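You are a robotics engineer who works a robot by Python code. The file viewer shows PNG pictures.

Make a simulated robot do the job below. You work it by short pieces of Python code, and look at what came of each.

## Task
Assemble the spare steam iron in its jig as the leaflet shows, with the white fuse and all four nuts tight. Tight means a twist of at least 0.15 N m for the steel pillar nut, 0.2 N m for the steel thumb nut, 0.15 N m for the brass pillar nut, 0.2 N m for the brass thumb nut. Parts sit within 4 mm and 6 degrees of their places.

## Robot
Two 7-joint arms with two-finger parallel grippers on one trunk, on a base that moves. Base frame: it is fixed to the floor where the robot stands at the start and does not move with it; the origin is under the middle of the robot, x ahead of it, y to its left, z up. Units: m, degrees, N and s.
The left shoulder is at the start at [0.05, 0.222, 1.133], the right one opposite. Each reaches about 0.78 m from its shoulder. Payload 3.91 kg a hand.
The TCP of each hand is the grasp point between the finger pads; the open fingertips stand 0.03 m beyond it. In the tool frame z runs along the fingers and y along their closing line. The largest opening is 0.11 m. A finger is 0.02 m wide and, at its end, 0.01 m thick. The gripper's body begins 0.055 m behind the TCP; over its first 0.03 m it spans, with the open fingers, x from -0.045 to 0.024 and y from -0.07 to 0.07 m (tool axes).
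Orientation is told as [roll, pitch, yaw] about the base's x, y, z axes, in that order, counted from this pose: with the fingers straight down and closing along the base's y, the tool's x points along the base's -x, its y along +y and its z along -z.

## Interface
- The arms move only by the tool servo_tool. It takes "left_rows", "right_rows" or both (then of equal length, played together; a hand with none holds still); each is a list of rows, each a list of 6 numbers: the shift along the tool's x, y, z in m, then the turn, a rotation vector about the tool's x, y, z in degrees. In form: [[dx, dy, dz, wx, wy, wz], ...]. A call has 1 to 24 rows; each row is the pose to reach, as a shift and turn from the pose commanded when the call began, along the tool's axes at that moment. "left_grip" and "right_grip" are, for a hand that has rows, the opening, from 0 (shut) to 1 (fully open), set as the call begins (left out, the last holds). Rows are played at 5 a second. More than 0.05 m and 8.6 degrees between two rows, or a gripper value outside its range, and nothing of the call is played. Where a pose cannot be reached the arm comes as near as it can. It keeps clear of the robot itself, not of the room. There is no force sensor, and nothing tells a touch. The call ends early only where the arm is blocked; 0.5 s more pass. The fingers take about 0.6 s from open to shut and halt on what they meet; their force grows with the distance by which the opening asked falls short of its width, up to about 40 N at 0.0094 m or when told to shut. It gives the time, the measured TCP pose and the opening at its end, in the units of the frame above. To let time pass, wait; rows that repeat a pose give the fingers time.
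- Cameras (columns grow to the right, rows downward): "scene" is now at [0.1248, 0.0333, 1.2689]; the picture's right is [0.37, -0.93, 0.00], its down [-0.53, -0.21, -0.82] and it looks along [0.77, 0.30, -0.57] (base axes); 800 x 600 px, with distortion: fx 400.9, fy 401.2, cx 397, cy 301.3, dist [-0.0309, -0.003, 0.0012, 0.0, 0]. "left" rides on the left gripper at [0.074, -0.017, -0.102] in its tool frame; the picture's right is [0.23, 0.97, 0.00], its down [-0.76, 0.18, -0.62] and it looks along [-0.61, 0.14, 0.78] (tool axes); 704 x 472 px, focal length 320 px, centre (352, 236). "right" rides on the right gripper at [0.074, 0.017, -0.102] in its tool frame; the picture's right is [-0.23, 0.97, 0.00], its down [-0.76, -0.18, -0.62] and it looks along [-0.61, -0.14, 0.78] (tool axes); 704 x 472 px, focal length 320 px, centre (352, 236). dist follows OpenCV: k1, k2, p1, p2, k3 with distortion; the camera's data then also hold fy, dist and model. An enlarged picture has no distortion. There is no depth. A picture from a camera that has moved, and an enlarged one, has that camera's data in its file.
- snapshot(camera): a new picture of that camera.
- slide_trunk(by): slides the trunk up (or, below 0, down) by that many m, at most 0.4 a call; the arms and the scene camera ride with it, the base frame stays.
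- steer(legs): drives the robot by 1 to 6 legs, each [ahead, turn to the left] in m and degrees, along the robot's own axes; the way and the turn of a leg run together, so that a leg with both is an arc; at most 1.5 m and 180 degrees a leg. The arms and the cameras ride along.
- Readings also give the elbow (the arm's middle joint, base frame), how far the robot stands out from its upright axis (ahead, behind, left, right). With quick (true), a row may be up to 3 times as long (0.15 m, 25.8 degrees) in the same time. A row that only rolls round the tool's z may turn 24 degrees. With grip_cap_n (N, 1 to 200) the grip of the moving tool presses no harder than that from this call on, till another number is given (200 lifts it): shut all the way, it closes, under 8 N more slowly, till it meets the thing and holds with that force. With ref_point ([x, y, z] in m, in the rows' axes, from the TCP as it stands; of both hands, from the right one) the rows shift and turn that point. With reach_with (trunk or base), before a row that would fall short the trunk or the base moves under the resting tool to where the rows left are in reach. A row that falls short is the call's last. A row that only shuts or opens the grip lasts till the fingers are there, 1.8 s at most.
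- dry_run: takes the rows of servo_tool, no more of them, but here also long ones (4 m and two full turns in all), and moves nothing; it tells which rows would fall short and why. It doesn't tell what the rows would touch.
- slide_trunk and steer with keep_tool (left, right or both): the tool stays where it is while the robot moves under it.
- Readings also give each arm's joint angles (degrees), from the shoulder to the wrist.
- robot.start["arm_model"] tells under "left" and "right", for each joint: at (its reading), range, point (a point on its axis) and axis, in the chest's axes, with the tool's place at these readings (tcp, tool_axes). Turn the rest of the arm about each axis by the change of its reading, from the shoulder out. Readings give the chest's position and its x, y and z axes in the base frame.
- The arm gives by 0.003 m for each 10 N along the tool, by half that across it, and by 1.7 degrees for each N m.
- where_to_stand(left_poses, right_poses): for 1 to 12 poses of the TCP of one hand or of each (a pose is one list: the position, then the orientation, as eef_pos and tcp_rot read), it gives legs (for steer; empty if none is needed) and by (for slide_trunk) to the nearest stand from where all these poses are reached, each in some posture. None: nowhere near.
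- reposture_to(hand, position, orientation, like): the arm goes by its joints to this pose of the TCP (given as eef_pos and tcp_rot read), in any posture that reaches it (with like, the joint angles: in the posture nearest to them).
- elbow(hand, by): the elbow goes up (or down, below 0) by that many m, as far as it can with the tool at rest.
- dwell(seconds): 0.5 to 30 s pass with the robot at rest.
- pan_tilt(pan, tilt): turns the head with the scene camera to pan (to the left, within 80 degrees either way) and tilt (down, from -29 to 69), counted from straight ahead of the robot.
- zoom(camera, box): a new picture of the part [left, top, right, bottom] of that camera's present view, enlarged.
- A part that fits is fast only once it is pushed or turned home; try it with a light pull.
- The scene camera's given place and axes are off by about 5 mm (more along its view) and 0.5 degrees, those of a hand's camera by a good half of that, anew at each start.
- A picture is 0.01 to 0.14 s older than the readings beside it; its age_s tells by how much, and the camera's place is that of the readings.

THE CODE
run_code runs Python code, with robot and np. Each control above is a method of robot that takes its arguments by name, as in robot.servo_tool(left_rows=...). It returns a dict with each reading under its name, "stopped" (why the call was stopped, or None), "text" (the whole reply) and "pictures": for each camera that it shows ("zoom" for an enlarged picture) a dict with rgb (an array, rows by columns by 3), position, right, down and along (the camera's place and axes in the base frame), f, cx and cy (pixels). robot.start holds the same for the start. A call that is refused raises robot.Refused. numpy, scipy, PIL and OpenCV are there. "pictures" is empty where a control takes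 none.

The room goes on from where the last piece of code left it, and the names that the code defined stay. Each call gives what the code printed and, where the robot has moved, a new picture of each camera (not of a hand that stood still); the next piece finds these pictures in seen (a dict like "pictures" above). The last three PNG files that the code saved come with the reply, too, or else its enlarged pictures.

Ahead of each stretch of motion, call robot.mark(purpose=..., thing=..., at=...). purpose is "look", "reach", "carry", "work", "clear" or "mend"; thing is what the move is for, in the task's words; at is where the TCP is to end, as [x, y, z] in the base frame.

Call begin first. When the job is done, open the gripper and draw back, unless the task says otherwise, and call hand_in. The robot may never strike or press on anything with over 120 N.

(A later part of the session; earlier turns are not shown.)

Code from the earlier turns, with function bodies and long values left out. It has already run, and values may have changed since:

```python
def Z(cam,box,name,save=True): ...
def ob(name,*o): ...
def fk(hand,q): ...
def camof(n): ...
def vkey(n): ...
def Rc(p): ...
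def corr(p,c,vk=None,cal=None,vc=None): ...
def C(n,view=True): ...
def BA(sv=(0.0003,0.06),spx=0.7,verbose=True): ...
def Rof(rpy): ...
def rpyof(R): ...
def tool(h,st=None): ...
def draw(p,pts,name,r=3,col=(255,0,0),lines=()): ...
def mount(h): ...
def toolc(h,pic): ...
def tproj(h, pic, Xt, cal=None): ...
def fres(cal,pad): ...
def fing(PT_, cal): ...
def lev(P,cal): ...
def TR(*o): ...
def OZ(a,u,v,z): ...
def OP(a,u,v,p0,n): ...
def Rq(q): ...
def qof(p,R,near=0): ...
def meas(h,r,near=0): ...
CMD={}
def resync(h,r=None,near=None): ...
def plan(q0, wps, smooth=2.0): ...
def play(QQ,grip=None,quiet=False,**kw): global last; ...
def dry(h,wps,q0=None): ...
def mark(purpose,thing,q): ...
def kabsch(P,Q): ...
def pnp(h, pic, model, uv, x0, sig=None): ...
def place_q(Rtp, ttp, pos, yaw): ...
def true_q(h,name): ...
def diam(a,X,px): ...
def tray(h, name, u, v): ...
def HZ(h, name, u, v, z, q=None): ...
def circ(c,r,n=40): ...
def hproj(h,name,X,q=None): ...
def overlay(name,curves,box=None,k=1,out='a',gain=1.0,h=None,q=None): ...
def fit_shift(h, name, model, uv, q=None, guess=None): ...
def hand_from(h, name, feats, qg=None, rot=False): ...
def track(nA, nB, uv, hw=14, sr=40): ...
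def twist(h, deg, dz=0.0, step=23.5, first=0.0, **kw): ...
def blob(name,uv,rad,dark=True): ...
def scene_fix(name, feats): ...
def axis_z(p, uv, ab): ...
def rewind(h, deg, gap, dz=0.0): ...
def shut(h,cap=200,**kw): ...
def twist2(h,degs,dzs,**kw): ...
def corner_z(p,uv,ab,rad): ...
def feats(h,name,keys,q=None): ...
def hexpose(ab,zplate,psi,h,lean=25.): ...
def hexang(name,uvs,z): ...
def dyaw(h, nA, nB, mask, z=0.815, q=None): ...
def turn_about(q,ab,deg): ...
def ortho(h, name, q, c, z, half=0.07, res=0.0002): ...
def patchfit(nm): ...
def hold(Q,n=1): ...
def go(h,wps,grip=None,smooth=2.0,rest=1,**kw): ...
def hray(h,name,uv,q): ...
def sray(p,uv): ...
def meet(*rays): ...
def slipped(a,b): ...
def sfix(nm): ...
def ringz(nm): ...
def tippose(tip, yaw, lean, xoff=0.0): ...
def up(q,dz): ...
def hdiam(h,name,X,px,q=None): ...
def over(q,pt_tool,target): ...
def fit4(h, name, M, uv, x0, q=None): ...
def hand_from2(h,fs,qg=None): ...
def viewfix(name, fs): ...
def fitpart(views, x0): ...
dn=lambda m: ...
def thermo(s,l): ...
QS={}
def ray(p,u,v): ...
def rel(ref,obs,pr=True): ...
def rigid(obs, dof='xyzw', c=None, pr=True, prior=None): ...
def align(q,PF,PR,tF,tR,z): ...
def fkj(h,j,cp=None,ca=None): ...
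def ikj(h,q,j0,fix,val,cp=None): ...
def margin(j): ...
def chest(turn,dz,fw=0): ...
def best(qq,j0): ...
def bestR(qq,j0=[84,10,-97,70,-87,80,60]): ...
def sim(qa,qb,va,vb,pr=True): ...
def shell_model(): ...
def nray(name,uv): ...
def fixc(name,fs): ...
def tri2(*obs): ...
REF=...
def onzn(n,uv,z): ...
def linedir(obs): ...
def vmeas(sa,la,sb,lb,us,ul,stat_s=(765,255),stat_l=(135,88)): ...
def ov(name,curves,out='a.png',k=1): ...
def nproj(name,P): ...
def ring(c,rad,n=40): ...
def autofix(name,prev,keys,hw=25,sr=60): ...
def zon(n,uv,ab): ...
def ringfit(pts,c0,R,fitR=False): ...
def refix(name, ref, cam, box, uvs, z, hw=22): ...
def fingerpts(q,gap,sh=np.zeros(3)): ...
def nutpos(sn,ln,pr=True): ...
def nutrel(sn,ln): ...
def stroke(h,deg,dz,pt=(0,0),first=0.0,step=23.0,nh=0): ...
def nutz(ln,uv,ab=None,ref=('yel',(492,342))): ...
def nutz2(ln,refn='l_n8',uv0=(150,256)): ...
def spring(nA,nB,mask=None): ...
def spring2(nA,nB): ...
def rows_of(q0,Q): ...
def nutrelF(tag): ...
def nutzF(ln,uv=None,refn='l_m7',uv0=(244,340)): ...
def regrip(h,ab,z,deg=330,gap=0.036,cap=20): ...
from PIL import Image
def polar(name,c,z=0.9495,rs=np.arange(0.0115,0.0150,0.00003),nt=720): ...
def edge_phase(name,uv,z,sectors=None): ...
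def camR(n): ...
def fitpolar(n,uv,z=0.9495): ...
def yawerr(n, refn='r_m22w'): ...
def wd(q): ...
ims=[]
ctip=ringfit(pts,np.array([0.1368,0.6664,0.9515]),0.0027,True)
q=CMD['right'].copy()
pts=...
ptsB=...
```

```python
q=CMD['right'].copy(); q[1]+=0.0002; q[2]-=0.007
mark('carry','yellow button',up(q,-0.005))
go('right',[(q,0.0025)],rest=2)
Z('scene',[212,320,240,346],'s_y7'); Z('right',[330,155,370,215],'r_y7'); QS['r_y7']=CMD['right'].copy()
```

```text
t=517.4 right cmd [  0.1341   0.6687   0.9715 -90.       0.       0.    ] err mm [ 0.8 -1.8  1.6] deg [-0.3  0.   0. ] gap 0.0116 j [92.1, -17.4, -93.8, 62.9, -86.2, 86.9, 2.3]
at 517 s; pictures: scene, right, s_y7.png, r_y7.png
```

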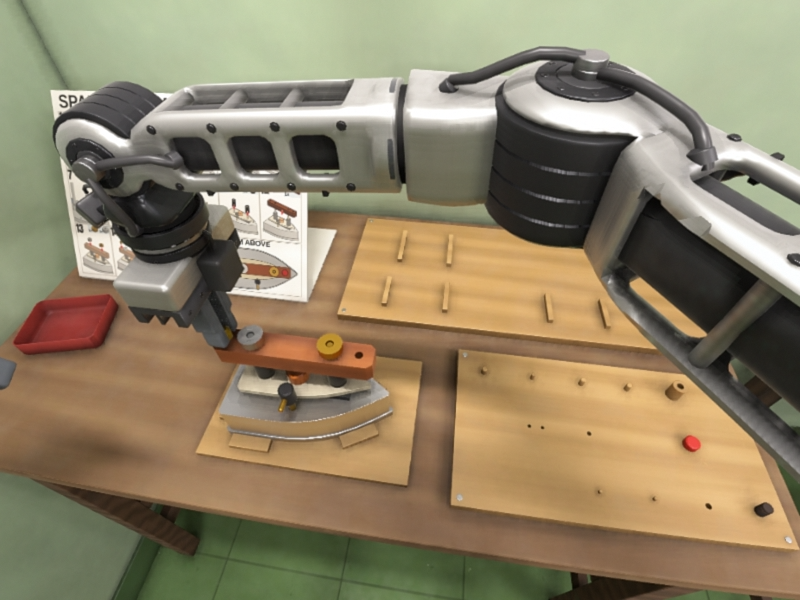

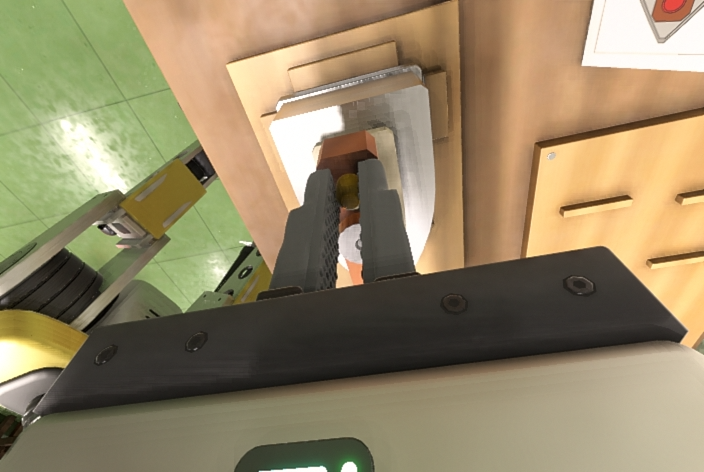

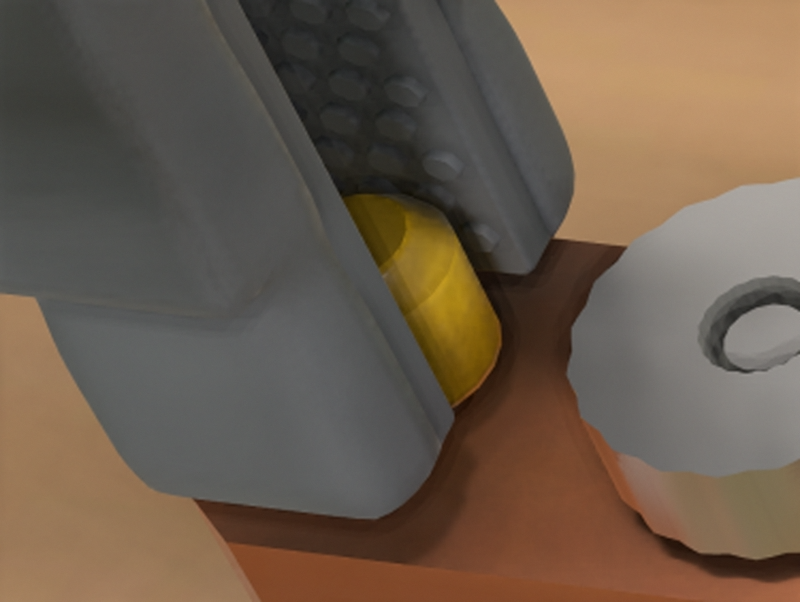

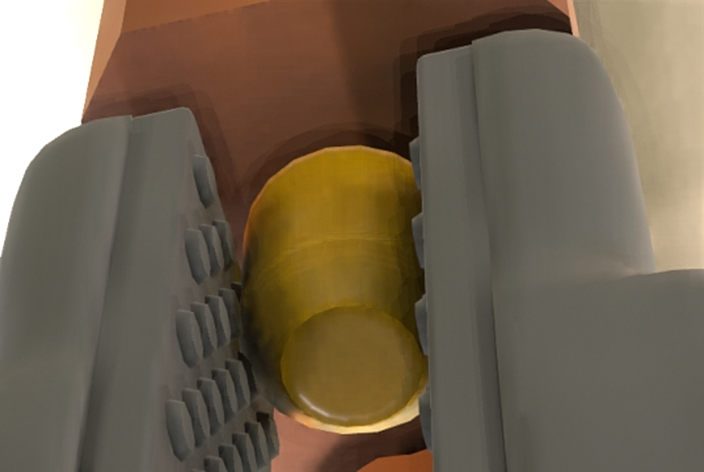

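```python
q=CMD['right'].copy(); q[0]+=0.0005; q[2]=0.9628
mark('work','yellow button',np.array([q[0],q[1],0.9681,-90,0,0]))
go('right',[(q,0.0025)],rest=2)
Z('scene',[212,320,240,346],'s_y8'); Z('right',[330,155,370,215],'r_y8'); QS['r_y8']=CMD['right'].copy()
```

```text
t=519.1 right cmd [  0.1346   0.6687   0.9628 -90.       0.       0.    ] err mm [ 1.1 -0.9  4.3] deg [-0.4 -0.1  0. ] gap 0.0116 j [91.6, -17.5, -94.2, 62.6, -86.5, 86.4, 2.2]
at 519 s; pictures: scene, right, s_y8.png, r_y8.png
```

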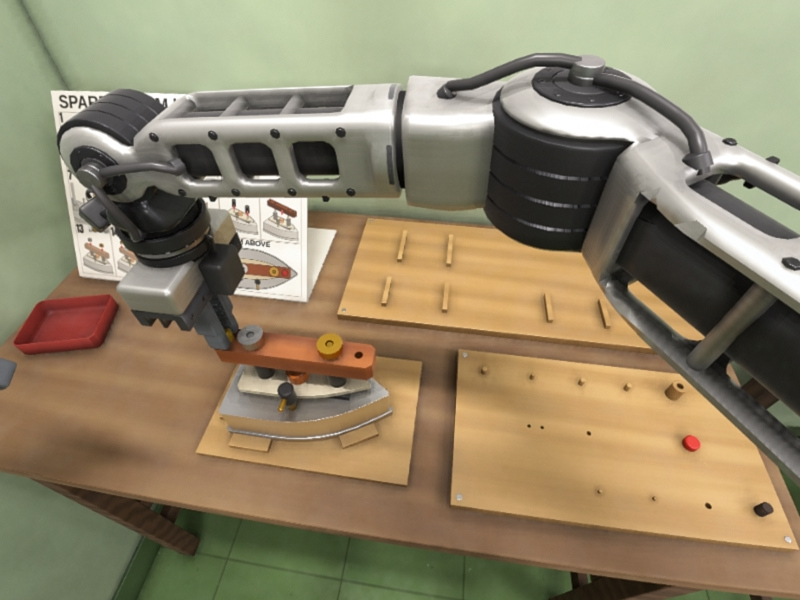

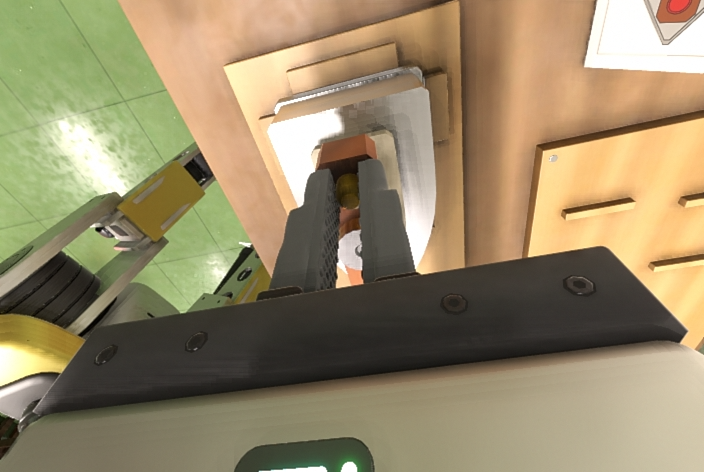

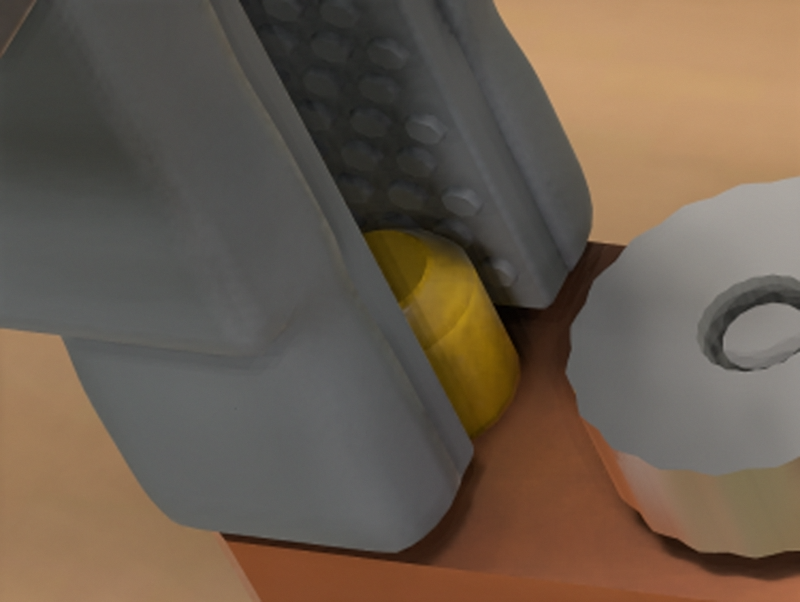

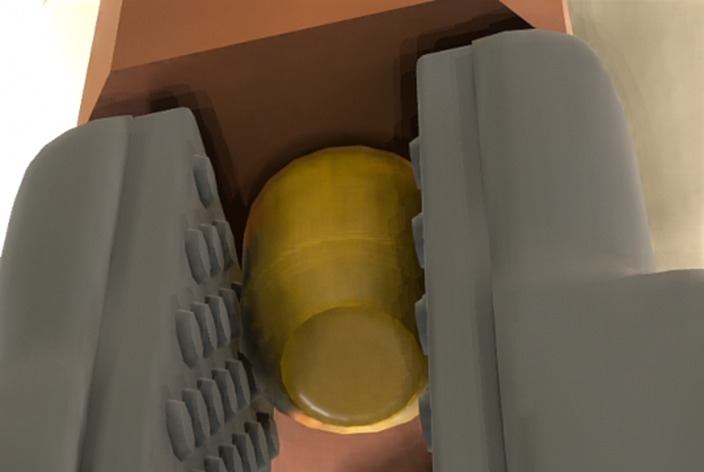

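```python
tr=[track('s_y5','s_y8',uv,25,12) for uv in ((740,330),(600,420),(575,380))]; print(tr)
d=np.mean([np.array(t[0] if isinstance(t,tuple) else t)[:2]-np.array(uv) for t,uv in zip(tr,((740,330),(600,420),(575,380)))],0); print(d)
fixc('s_y8',[('yel',np.array((432,391))+d)])
P8=np.array([(520,372),(513,395),(498,417),(483,430),(471,435)])
for z in (0.9355,0.9360,0.9365,0.937,0.938,0.939):
    print(z,np.round([np.linalg.norm(onzn('s_y8',p,z)[:2]-REF['yel'][:2])*1000 for p in P8],2))
PT8=np.array([(366,234),(385,230),(410,237),(426,260),(420,286),(398,303)])
for z in (0.949,0.950,0.951,0.952,0.953):
    print(z,np.round([np.linalg.norm(onzn('s_y8',p,z)[:2]-REF['yel'][:2])*1000 for p in PT8],2))
```

```text
[(array([738.1968, 329.0821]), 0.9945842027664185), (array([600.0159, 421.1818]), 0.8665603399276733), (array([573.3686, 378.1233]), 0.9727153182029724)]
[-1.1396 -0.5376]
s_y8 shift [0.6 0.5 0.7] res [0.02]
0.9355 [6.28 6.03 5.9  5.78 5.49]
0.936 [6.42 6.31 6.28 6.21 5.93]
0.9365 [6.59 6.61 6.67 6.63 6.37]
0.937 [6.79 6.92 7.06 7.07 6.82]
0.938 [7.25 7.59 7.87 7.93 7.71]
0.939 [7.79 8.3  8.7  8.81 8.6 ]
0.949 [4.73 4.77 4.35 3.81 3.53 3.07]
0.95 [3.8  3.95 3.88 3.99 4.22 3.98]
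0.951 [2.88 3.22 3.61 4.37 4.99 4.91]
0.952 [2.02 2.64 3.58 4.9  5.81 5.84]
0.953 [1.3  2.32 3.8  5.55 6.67 6.77]
at 519 s; pictures: none, as the robot has not moved
```

```python
q=CMD['right'].copy()
Q=np.array([np.r_[q[:2],z,q[3:]] for z in (0.9612,0.9612,0.9645,0.9672,0.9682,0.9682,0.9682)])
mark('work','yellow button',Q[-1])
play({'right':Q})
Z('scene',[212,320,240,346],'s_y9'); Z('right',[330,155,370,215],'r_y9'); QS['r_y9']=CMD['right'].copy()
print([track('s_y8','s_y9',uv,25,20) for uv in ((740,330),(575,380),(410,260),(505,400),(400,540))])
```

```text
t=520.6 right cmd [  0.1346   0.6687   0.9682 -90.       0.       0.    ] err mm [ 1.1 -0.8 -1.1] deg [-0.3 -0.1  0.1] gap 0.0116 j [91.6, -17.6, -94.2, 62.4, -86.4, 86.6, 2.1]
[(array([737.7691, 330.7571]), 0.9971027970314026), (array([572.5303, 381.2407]), 0.9939069151878357), (array([406.153 , 259.9995]), 0.9854558110237122), (array([501.9399, 400.5321]), 0.9836350083351135), (array([396.1358, 540.8363]), 0.9925784468650818)]
at 521 s; pictures: scene, s_y9.png, r_y9.png
```

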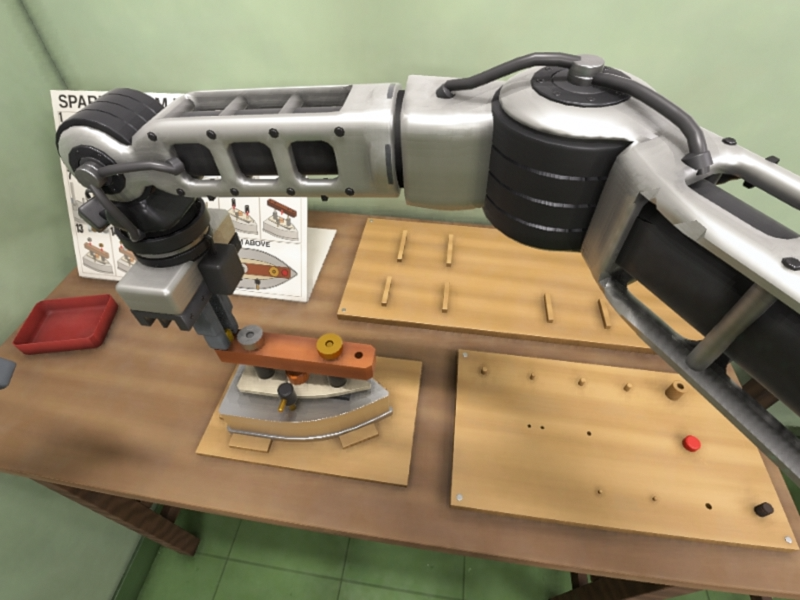

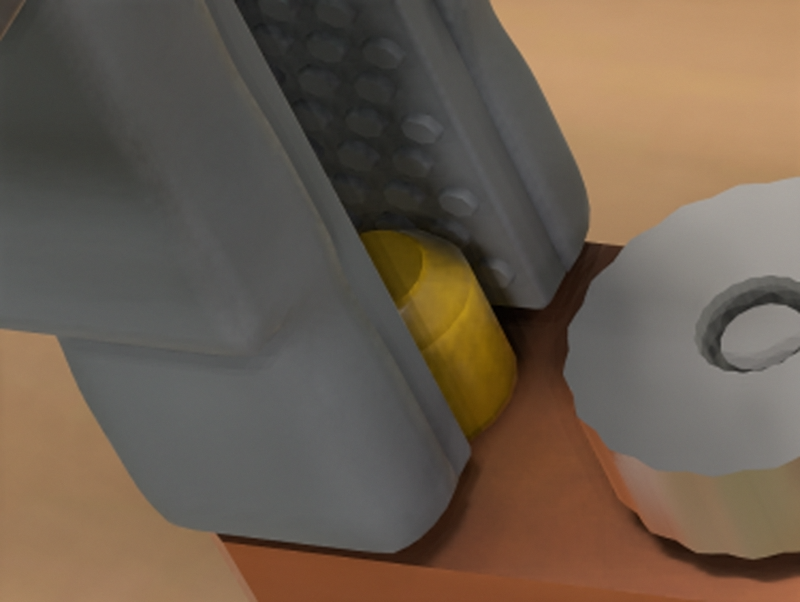

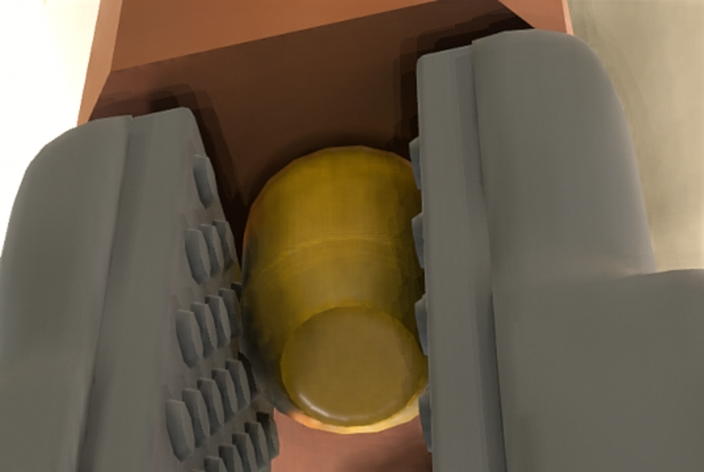

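```python
q=CMD['right'].copy()
mark('clear','yellow button',up(q,0.03))
play({'right':np.array([q])},grip={'right':0.036},grip_cap_n=200)
qh=np.array([0.1402,0.1218,0.866,-90,0,0])
mark('reach','red lamp',up(qh,-0.0205))
wp=[(np.array([q[0],q[1],0.998,-90,0,0]),0.014),([0.145,0.45,0.998,-90,0,0],0.045),([0.148,0.28,0.905,-90,0,0],0.045),([0.1402,0.130,0.874,-90,0,0],0.045),(qh,0.012)]
go('right',wp,rest=2)
Z('right',[270,100,430,260],'r_r1'); QS['r_r1']=CMD['right'].copy()
Z('scene',[650,400,770,490],'s_r1')
Z('scene',[205,310,385,445],'s_r1j')
```

```text
t=521.4 right cmd [  0.1346   0.6687   0.9682 -90.       0.       0.    ] err mm [ 1.5 -0.9  1.5] deg [-0.2 -0.1  0.1] gap 0.0354 j [91.8, -17.9, -94.1, 62.1, -86.3, 86.7, 2.0]
t=525.4 right cmd [  0.1402   0.1218   0.866  -90.       0.       0.    ] err mm [-0.5 -1.4 -0.4] deg [-0.2 -0.1  0.1] gap 0.0354 j [80.0, 90.7, -104.7, 126.0, -105.1, 70.2, -39.8]
at 525 s; pictures: scene, right, r_r1.png, s_r1.png, s_r1j.png
```

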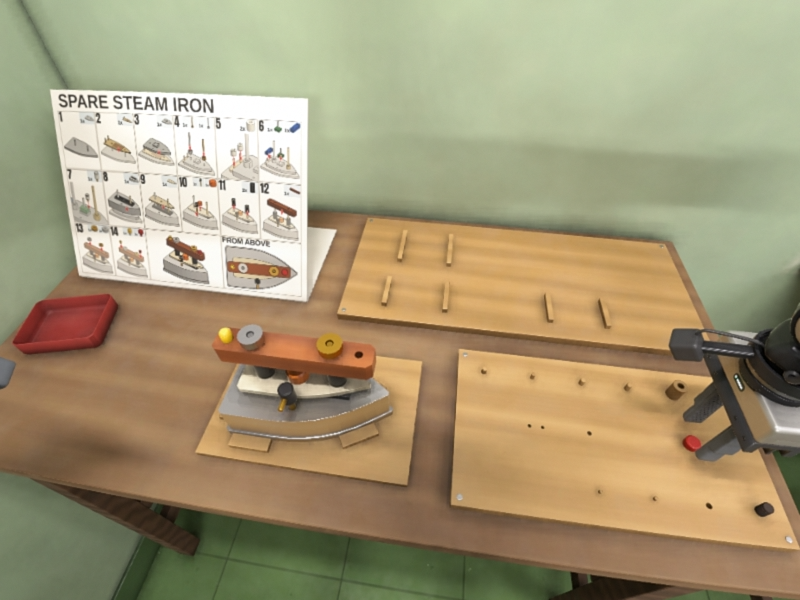

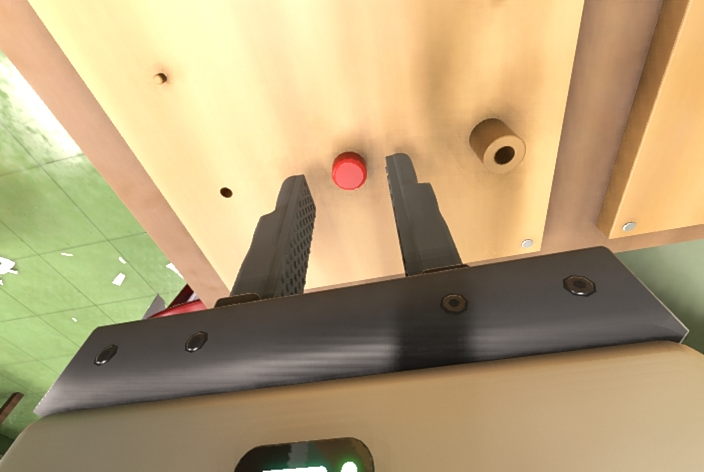

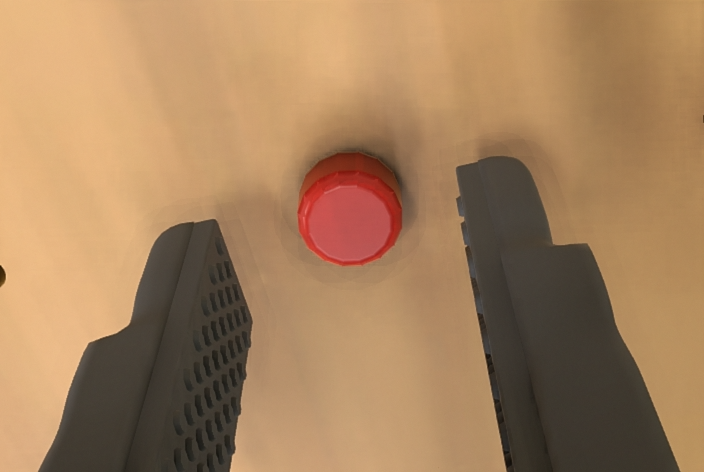

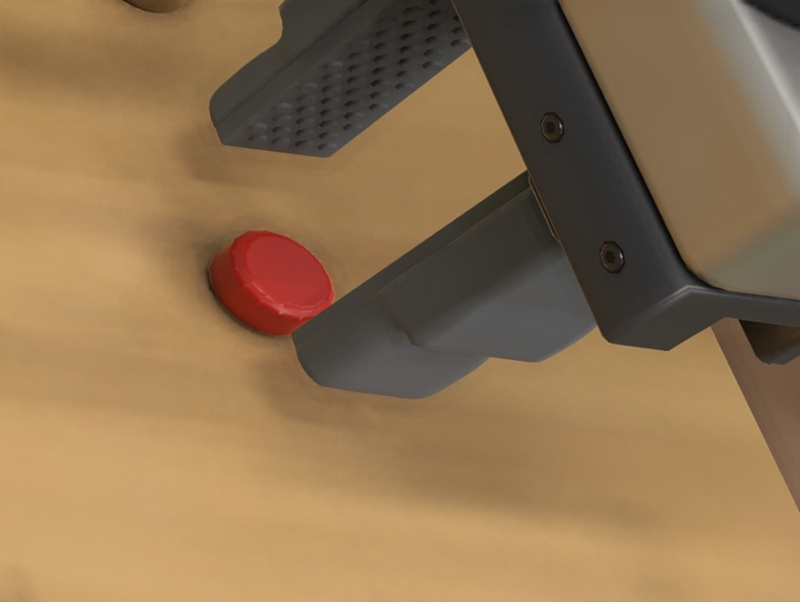

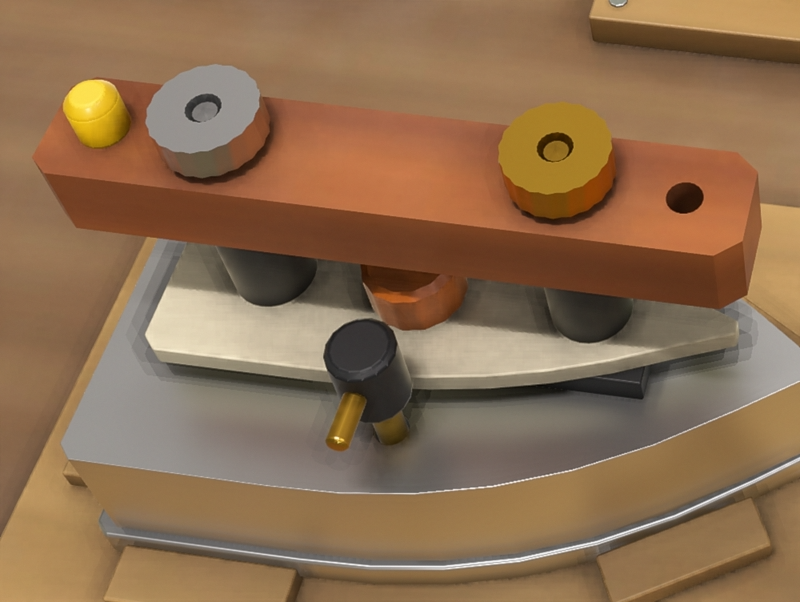

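```python
print(tri2(('r_r1',(350,222)),('s_r1',(283,270))))
p=HZ('right','r_r1',350,222,0.8244+0.0004); print(p, hdiam('right','r_r1',np.array(p),105))
qg=np.array([p[0],p[1]-0.0006,0.8458,-90,0,0])
mark('reach','red lamp',qg)
go('right',[(qg,0.010)],grip=0.032,rest=1)
shut('right',30)
Z('right',[290,130,410,240],'r_r2'); QS['r_r2']=CMD['right'].copy()
Z('scene',[660,410,740,470],'s_r2')
```

```text
(array([0.1402, 0.1205, 0.8253]), 0.0003)
[0.1403 0.1206 0.8248] 0.01757523433737457
t=526.7 right cmd [  0.1403   0.12     0.8458 -90.       0.       0.    ] err mm [0.1 0.5 0.1] deg [-0.2  0.   0.1] gap 0.0317 j [77.5, 89.1, -106.3, 124.2, -107.4, 66.7, -39.0]
t=527.7 right cmd [  0.1403   0.12     0.8458 -90.       0.       0.    ] err mm [0.  0.4 0.2] deg [-0.2  0.   0.1] gap 0.0166 j [77.5, 89.1, -106.3, 124.2, -107.4, 66.7, -39.0]
at 528 s; pictures: scene, right, r_r2.png, s_r2.png
```

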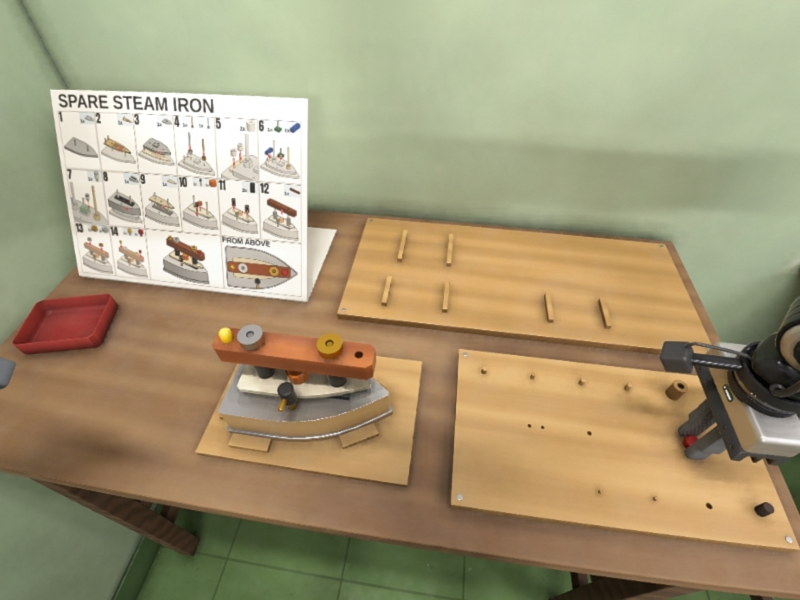

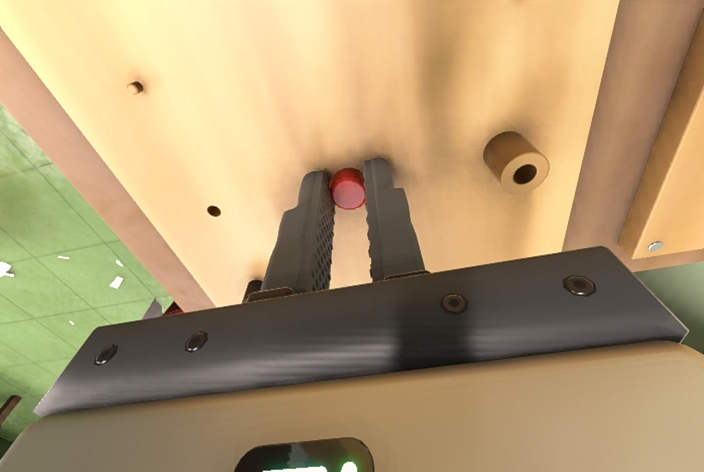

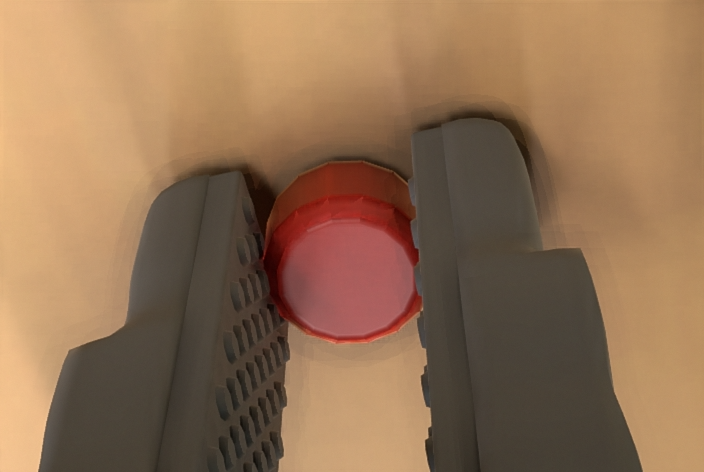

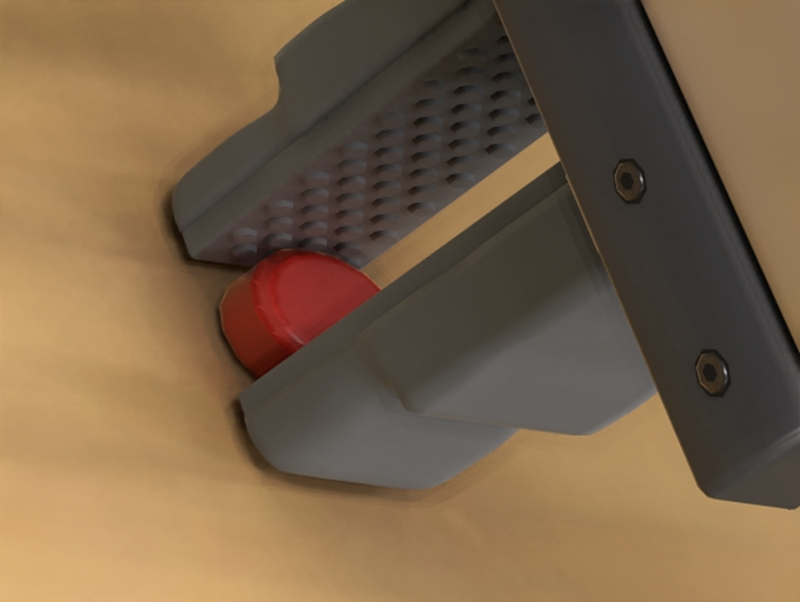

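```python
top=HZ('right','r_r2',349,278,0.8248-0.0002); off=np.array(top[:2])-CMD['right'][:2]; print('lamp top rel. to hand (mm)',off*1000)
tgt=REF['red'][:2]-off+np.array([-0.0010,0.0012]); print(tgt)
g=CMD['right'].copy()
wp=[(up(g,0.016),0.008),([0.142,0.130,0.878,-90,0,0],0.02),([0.148,0.26,0.915,-90,0,0],0.045),([0.142,0.43,1.002,-90,0,0],0.045),([tgt[0],tgt[1]-0.003,1.000,-90,0,0],0.03),([tgt[0],tgt[1],0.9835,-90,0,0],0.008)]
mark('carry','red lamp',np.array([tgt[0],tgt[1],0.968,-90,0,0]))
go('right',wp,rest=2)
Z('right',[325,148,375,212],'r_r3'); QS['r_r3']=CMD['right'].copy()
Z('scene',[338,328,380,366],'s_r3'); Z('left',[95,48,140,90],'l_r3')
```

```text
lamp top rel. to hand (mm) [ 0.3326 -0.3941]
[0.1347 0.5203]
t=531.8 right cmd [  0.1347   0.5203   0.9835 -90.       0.       0.    ] err mm [-0.4 -2.9  0.4] deg [-0.2  0.   0.1] gap 0.0166 j [95.0, 12.4, -93.8, 102.3, -85.7, 86.4, 11.8]
at 532 s; pictures: scene, right, r_r3.png, s_r3.png, l_r3.png
```

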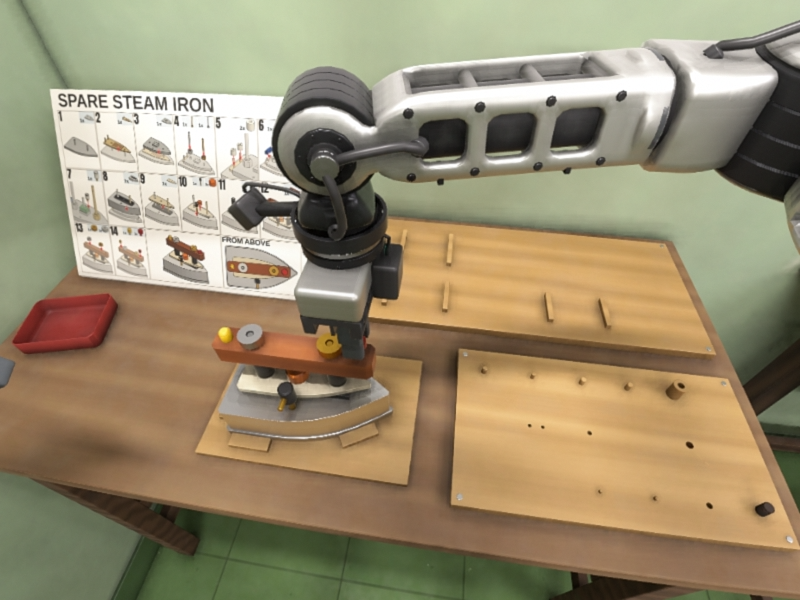

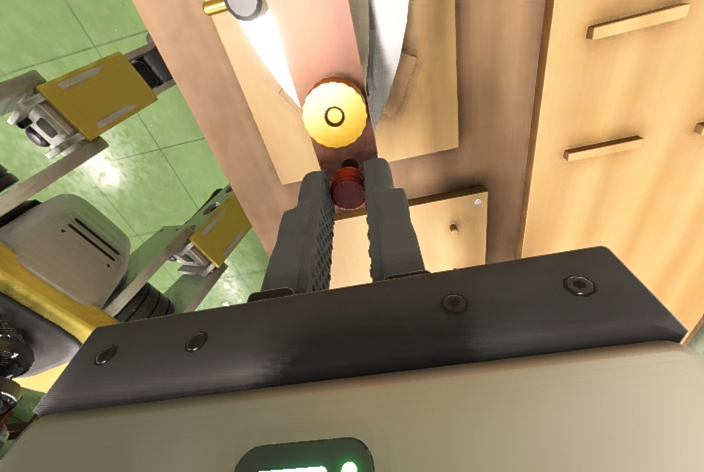

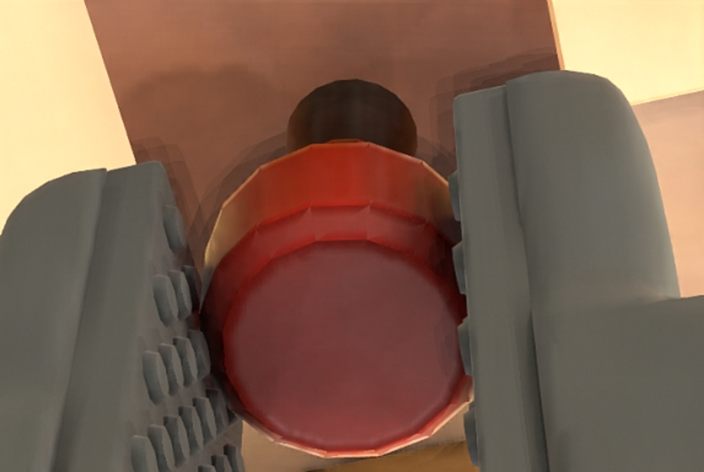

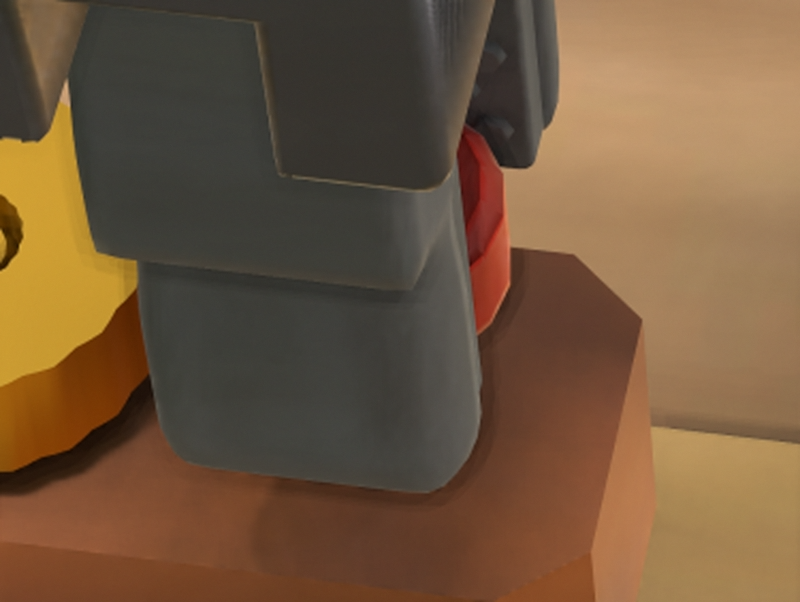

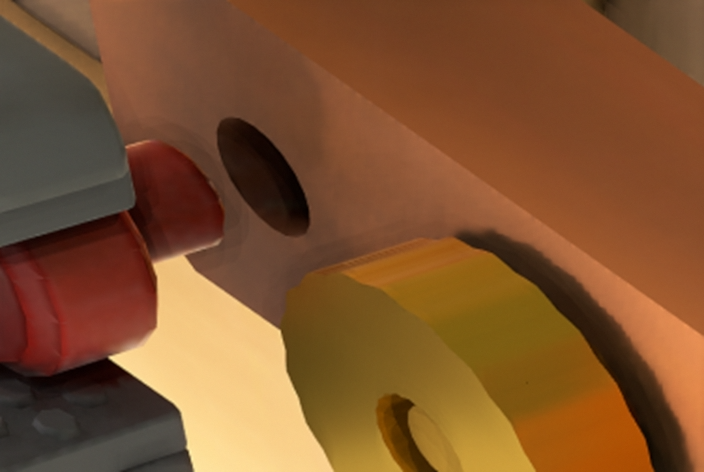

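```python
fixc('l_r3',[('red',(263,176))]); fixc('r_r3',[('red',(352,140))])
tipP={'l_r3':[(148,141),(165,143),(190,160),(212,190),(223,220),(220,242)],'r_r3':[(330,142),(350,139),(362,140)]}
ct=ringfit(tipP,REF['red']+np.array([-0.001,-0.001,0.0065]),0.0037,True); print(ct)
botP={'r_r3':[(222,210),(260,168),(312,144),(370,143),(418,160),(452,186)],'l_r3':[(130,215),(148,250),(158,290),(157,325),(148,342)]}
cb=ringfit(botP,REF['red']+np.array([-0.001,-0.001,0.0158]),0.009,True); print(cb)
print('top',onzn('r_r3',(343,346),0.8248+0.9839-0.8460), 'hole diam',np.linalg.norm(onzn('r_r3',(287,140),0.9359)-onzn('r_r3',(417,140),0.9359)))
print(REF['red'])
ct=np.array(ct if not isinstance(ct,tuple) else ct[0])
ov('l_r3',[ring(ct[:3],0.0037),ring(np.array(cb[:3]),0.009),ring(REF['red'],0.0043)],'o0.png',1)
ov('r_r3',[ring(ct[:3],0.0037),ring(np.array(cb[:3]),0.009),ring(REF['red'],0.0043)],'o1.png',1)
```

```text
l_r3 shift [ 0.5  0.5 -0.1] res [0.01]
r_r3 shift [ 0.7 -1.3  0.5] res [0.03]
rms 0.03 R 3.91 [0.1359 0.5183 0.9426]
rms 0.1 R 8.84 [0.1356 0.5182 0.9526]
top [0.1355 0.5185 0.9627] hole diam 0.008968880608220412
[0.1361 0.5187 0.9359]
at 532 s; pictures: o0.png, o1.png
```

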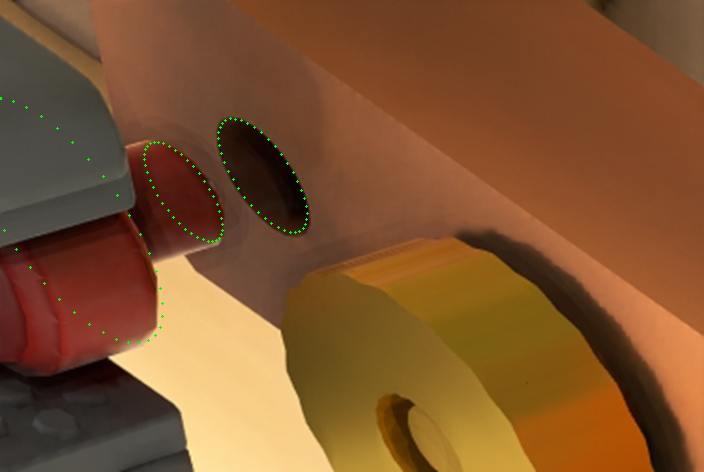

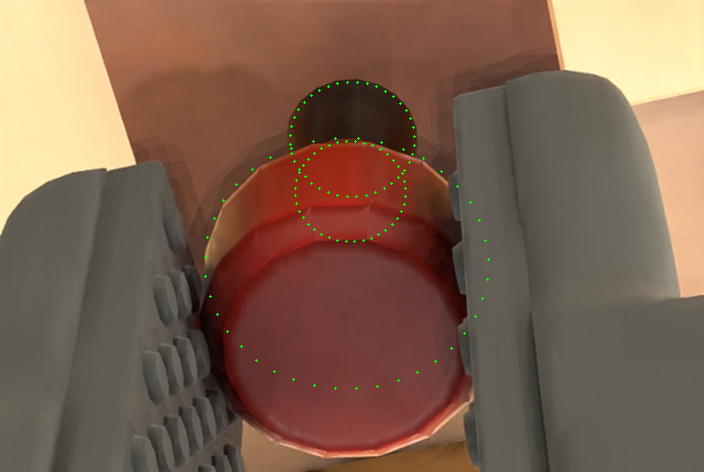

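```python
q=np.array([0.1343,0.5197,0.9787,-90,0,0])
mark('carry','red lamp',np.array([q[0],q[1],0.9675,-90,0,0]))
go('right',[(q,0.003)],rest=2)
Z('right',[325,148,375,212],'r_r4'); QS['r_r4']=CMD['right'].copy()
Z('left',[95,48,140,90],'l_r4')
```

```text
t=533.1 right cmd [  0.1343   0.5197   0.9787 -90.       0.       0.    ] err mm [ 0.6 -1.4  0.3] deg [-0.2 -0.1  0.1] gap 0.0166 j [94.6, 12.3, -94.2, 102.3, -86.2, 86.0, 11.8]
at 533 s; pictures: scene, right, r_r4.png, l_r4.png
```

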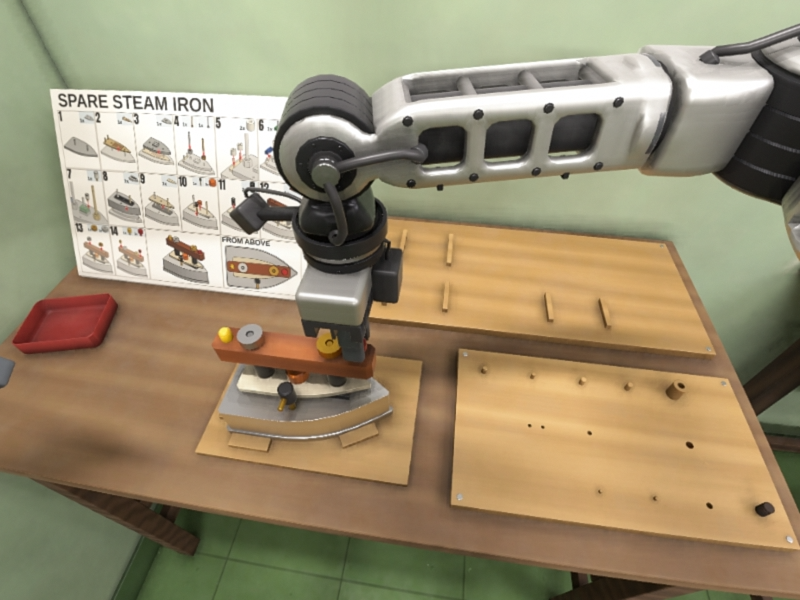

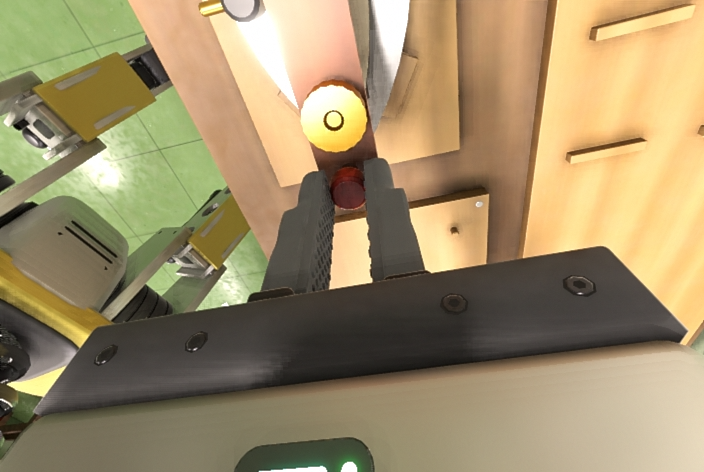

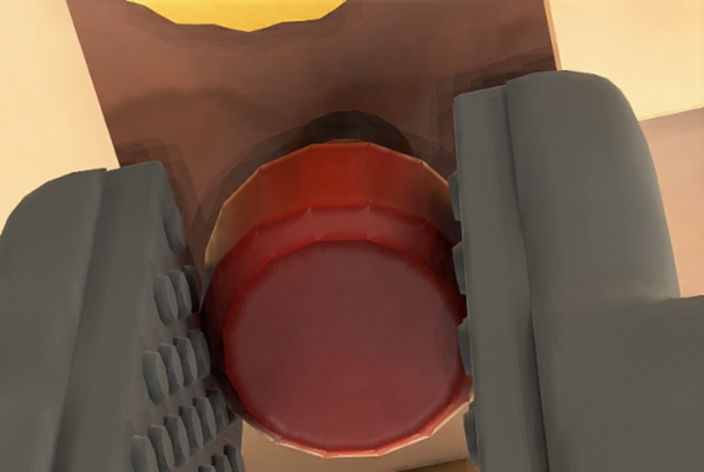

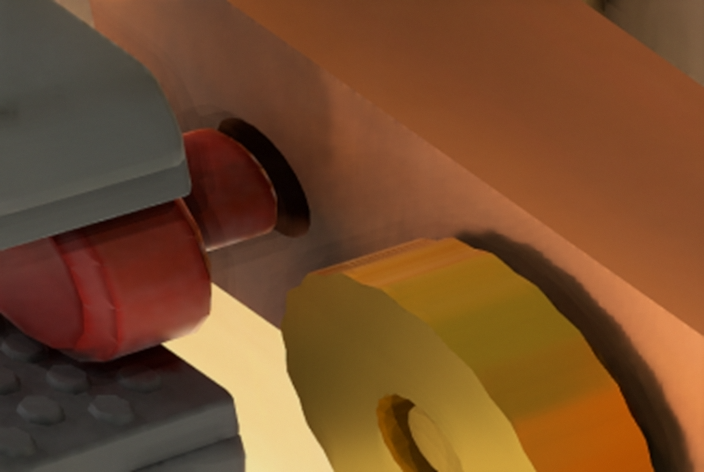

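```python
fixc('l_r4',[('red',(263,176))]); fixc('r_r4',[('red',(346,173))])
tipP={'l_r4':[(201,128),(218,130),(243,147),(265,177),(276,207),(273,229)],'r_r4':[(330,142),(350,139),(362,140)]}
ct=ringfit(tipP,REF['red']+np.array([0,0,0.002]),0.0039,False); print(ct)
d=REF['red'][:2]-np.array(ct[:2]); print(d*1000)
assert np.abs(d).max()<0.0012
q=CMD['right'].copy(); q[:2]+=0.7*d; q[2]-=0.0065
mark('carry','red lamp',np.array([q[0],q[1],0.9675,-90,0,0]))
go('right',[(q,0.0025)],rest=2)
Z('right',[325,148,375,212],'r_r5'); QS['r_r5']=CMD['right'].copy()
Z('left',[95,48,140,90],'l_r5')
```

```text
l_r4 shift [ 0.6  0.5 -0.1] res [0.02]
r_r4 shift [ 1.5 -0.9  0.2] res [0.04]
rms 0.05 R  [0.1361 0.5183 0.9379]
[-0.0221  0.4625]
t=534.6 right cmd [  0.1343   0.52     0.9722 -90.       0.       0.    ] err mm [ 1.9 -2.4  0.4] deg [-0.2  0.   0.1] gap 0.0166 j [94.0, 12.3, -94.7, 102.1, -86.9, 85.5, 11.7]
at 535 s; pictures: scene, right, r_r5.png, l_r5.png
```

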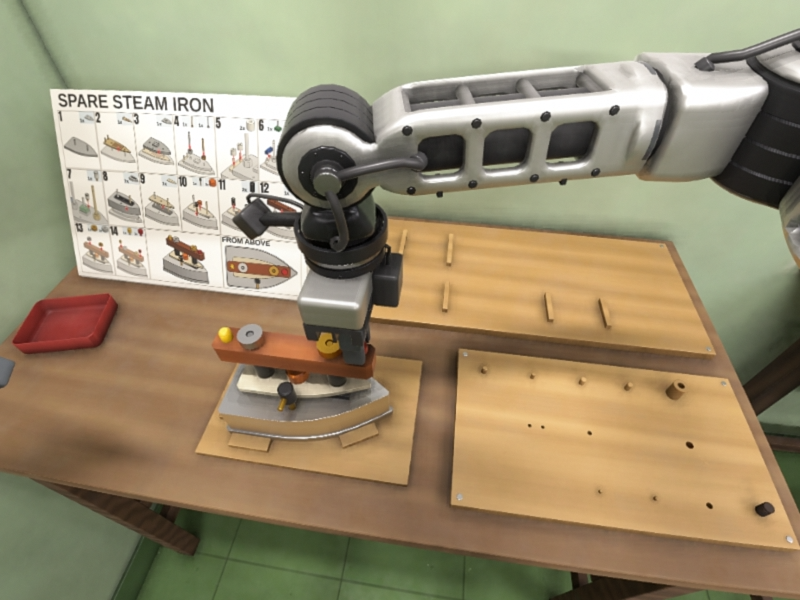

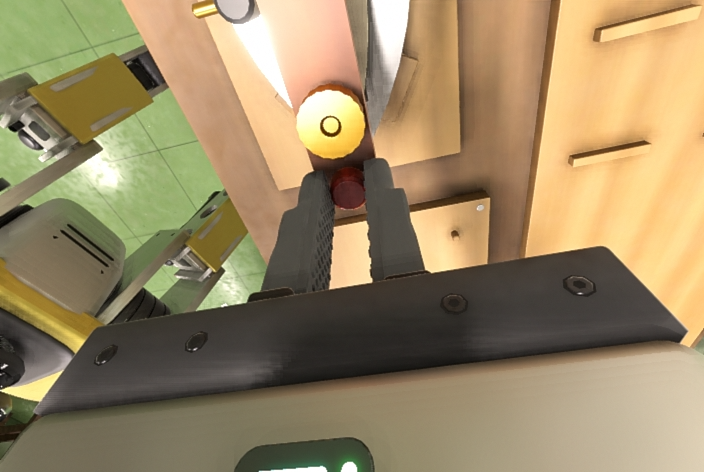

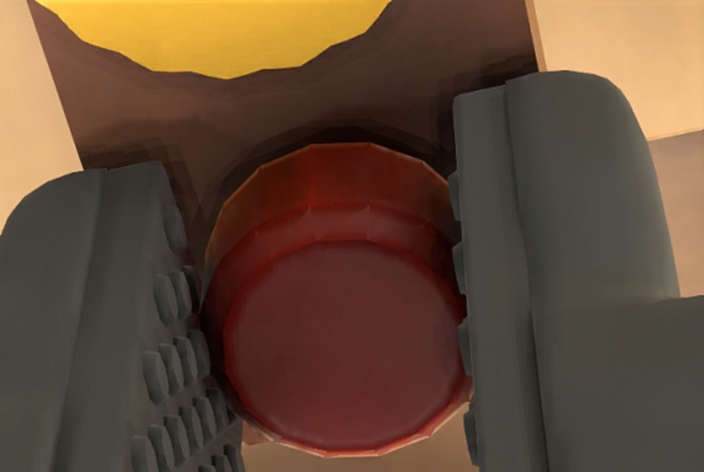

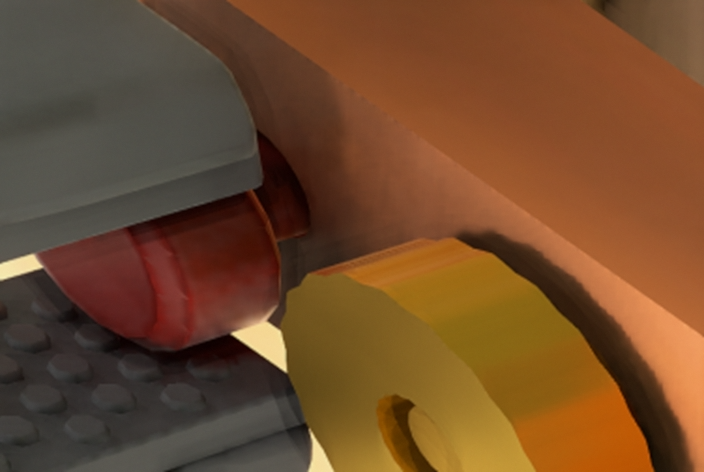

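```python
q=CMD['right'].copy(); q[0]-=0.0004; q[2]=0.9615
mark('work','red lamp',np.array([q[0],q[1],0.9672,-90,0,0]))
go('right',[(q,0.0025)],rest=2)
Z('right',[325,148,375,212],'r_r6'); QS['r_r6']=CMD['right'].copy()
Z('left',[95,48,140,90],'l_r6'); Z('scene',[338,328,380,366],'s_r6')
```

```text
t=536.5 right cmd [  0.1339   0.52     0.9615 -90.       0.       0.    ] err mm [ 2.8 -0.7  6.1] deg [-0.2 -0.2  0. ] gap 0.0166 j [94.3, 12.1, -95.5, 102.1, -86.9, 84.7, 11.8]
at 537 s; pictures: scene, right, r_r6.png, l_r6.png, s_r6.png
```

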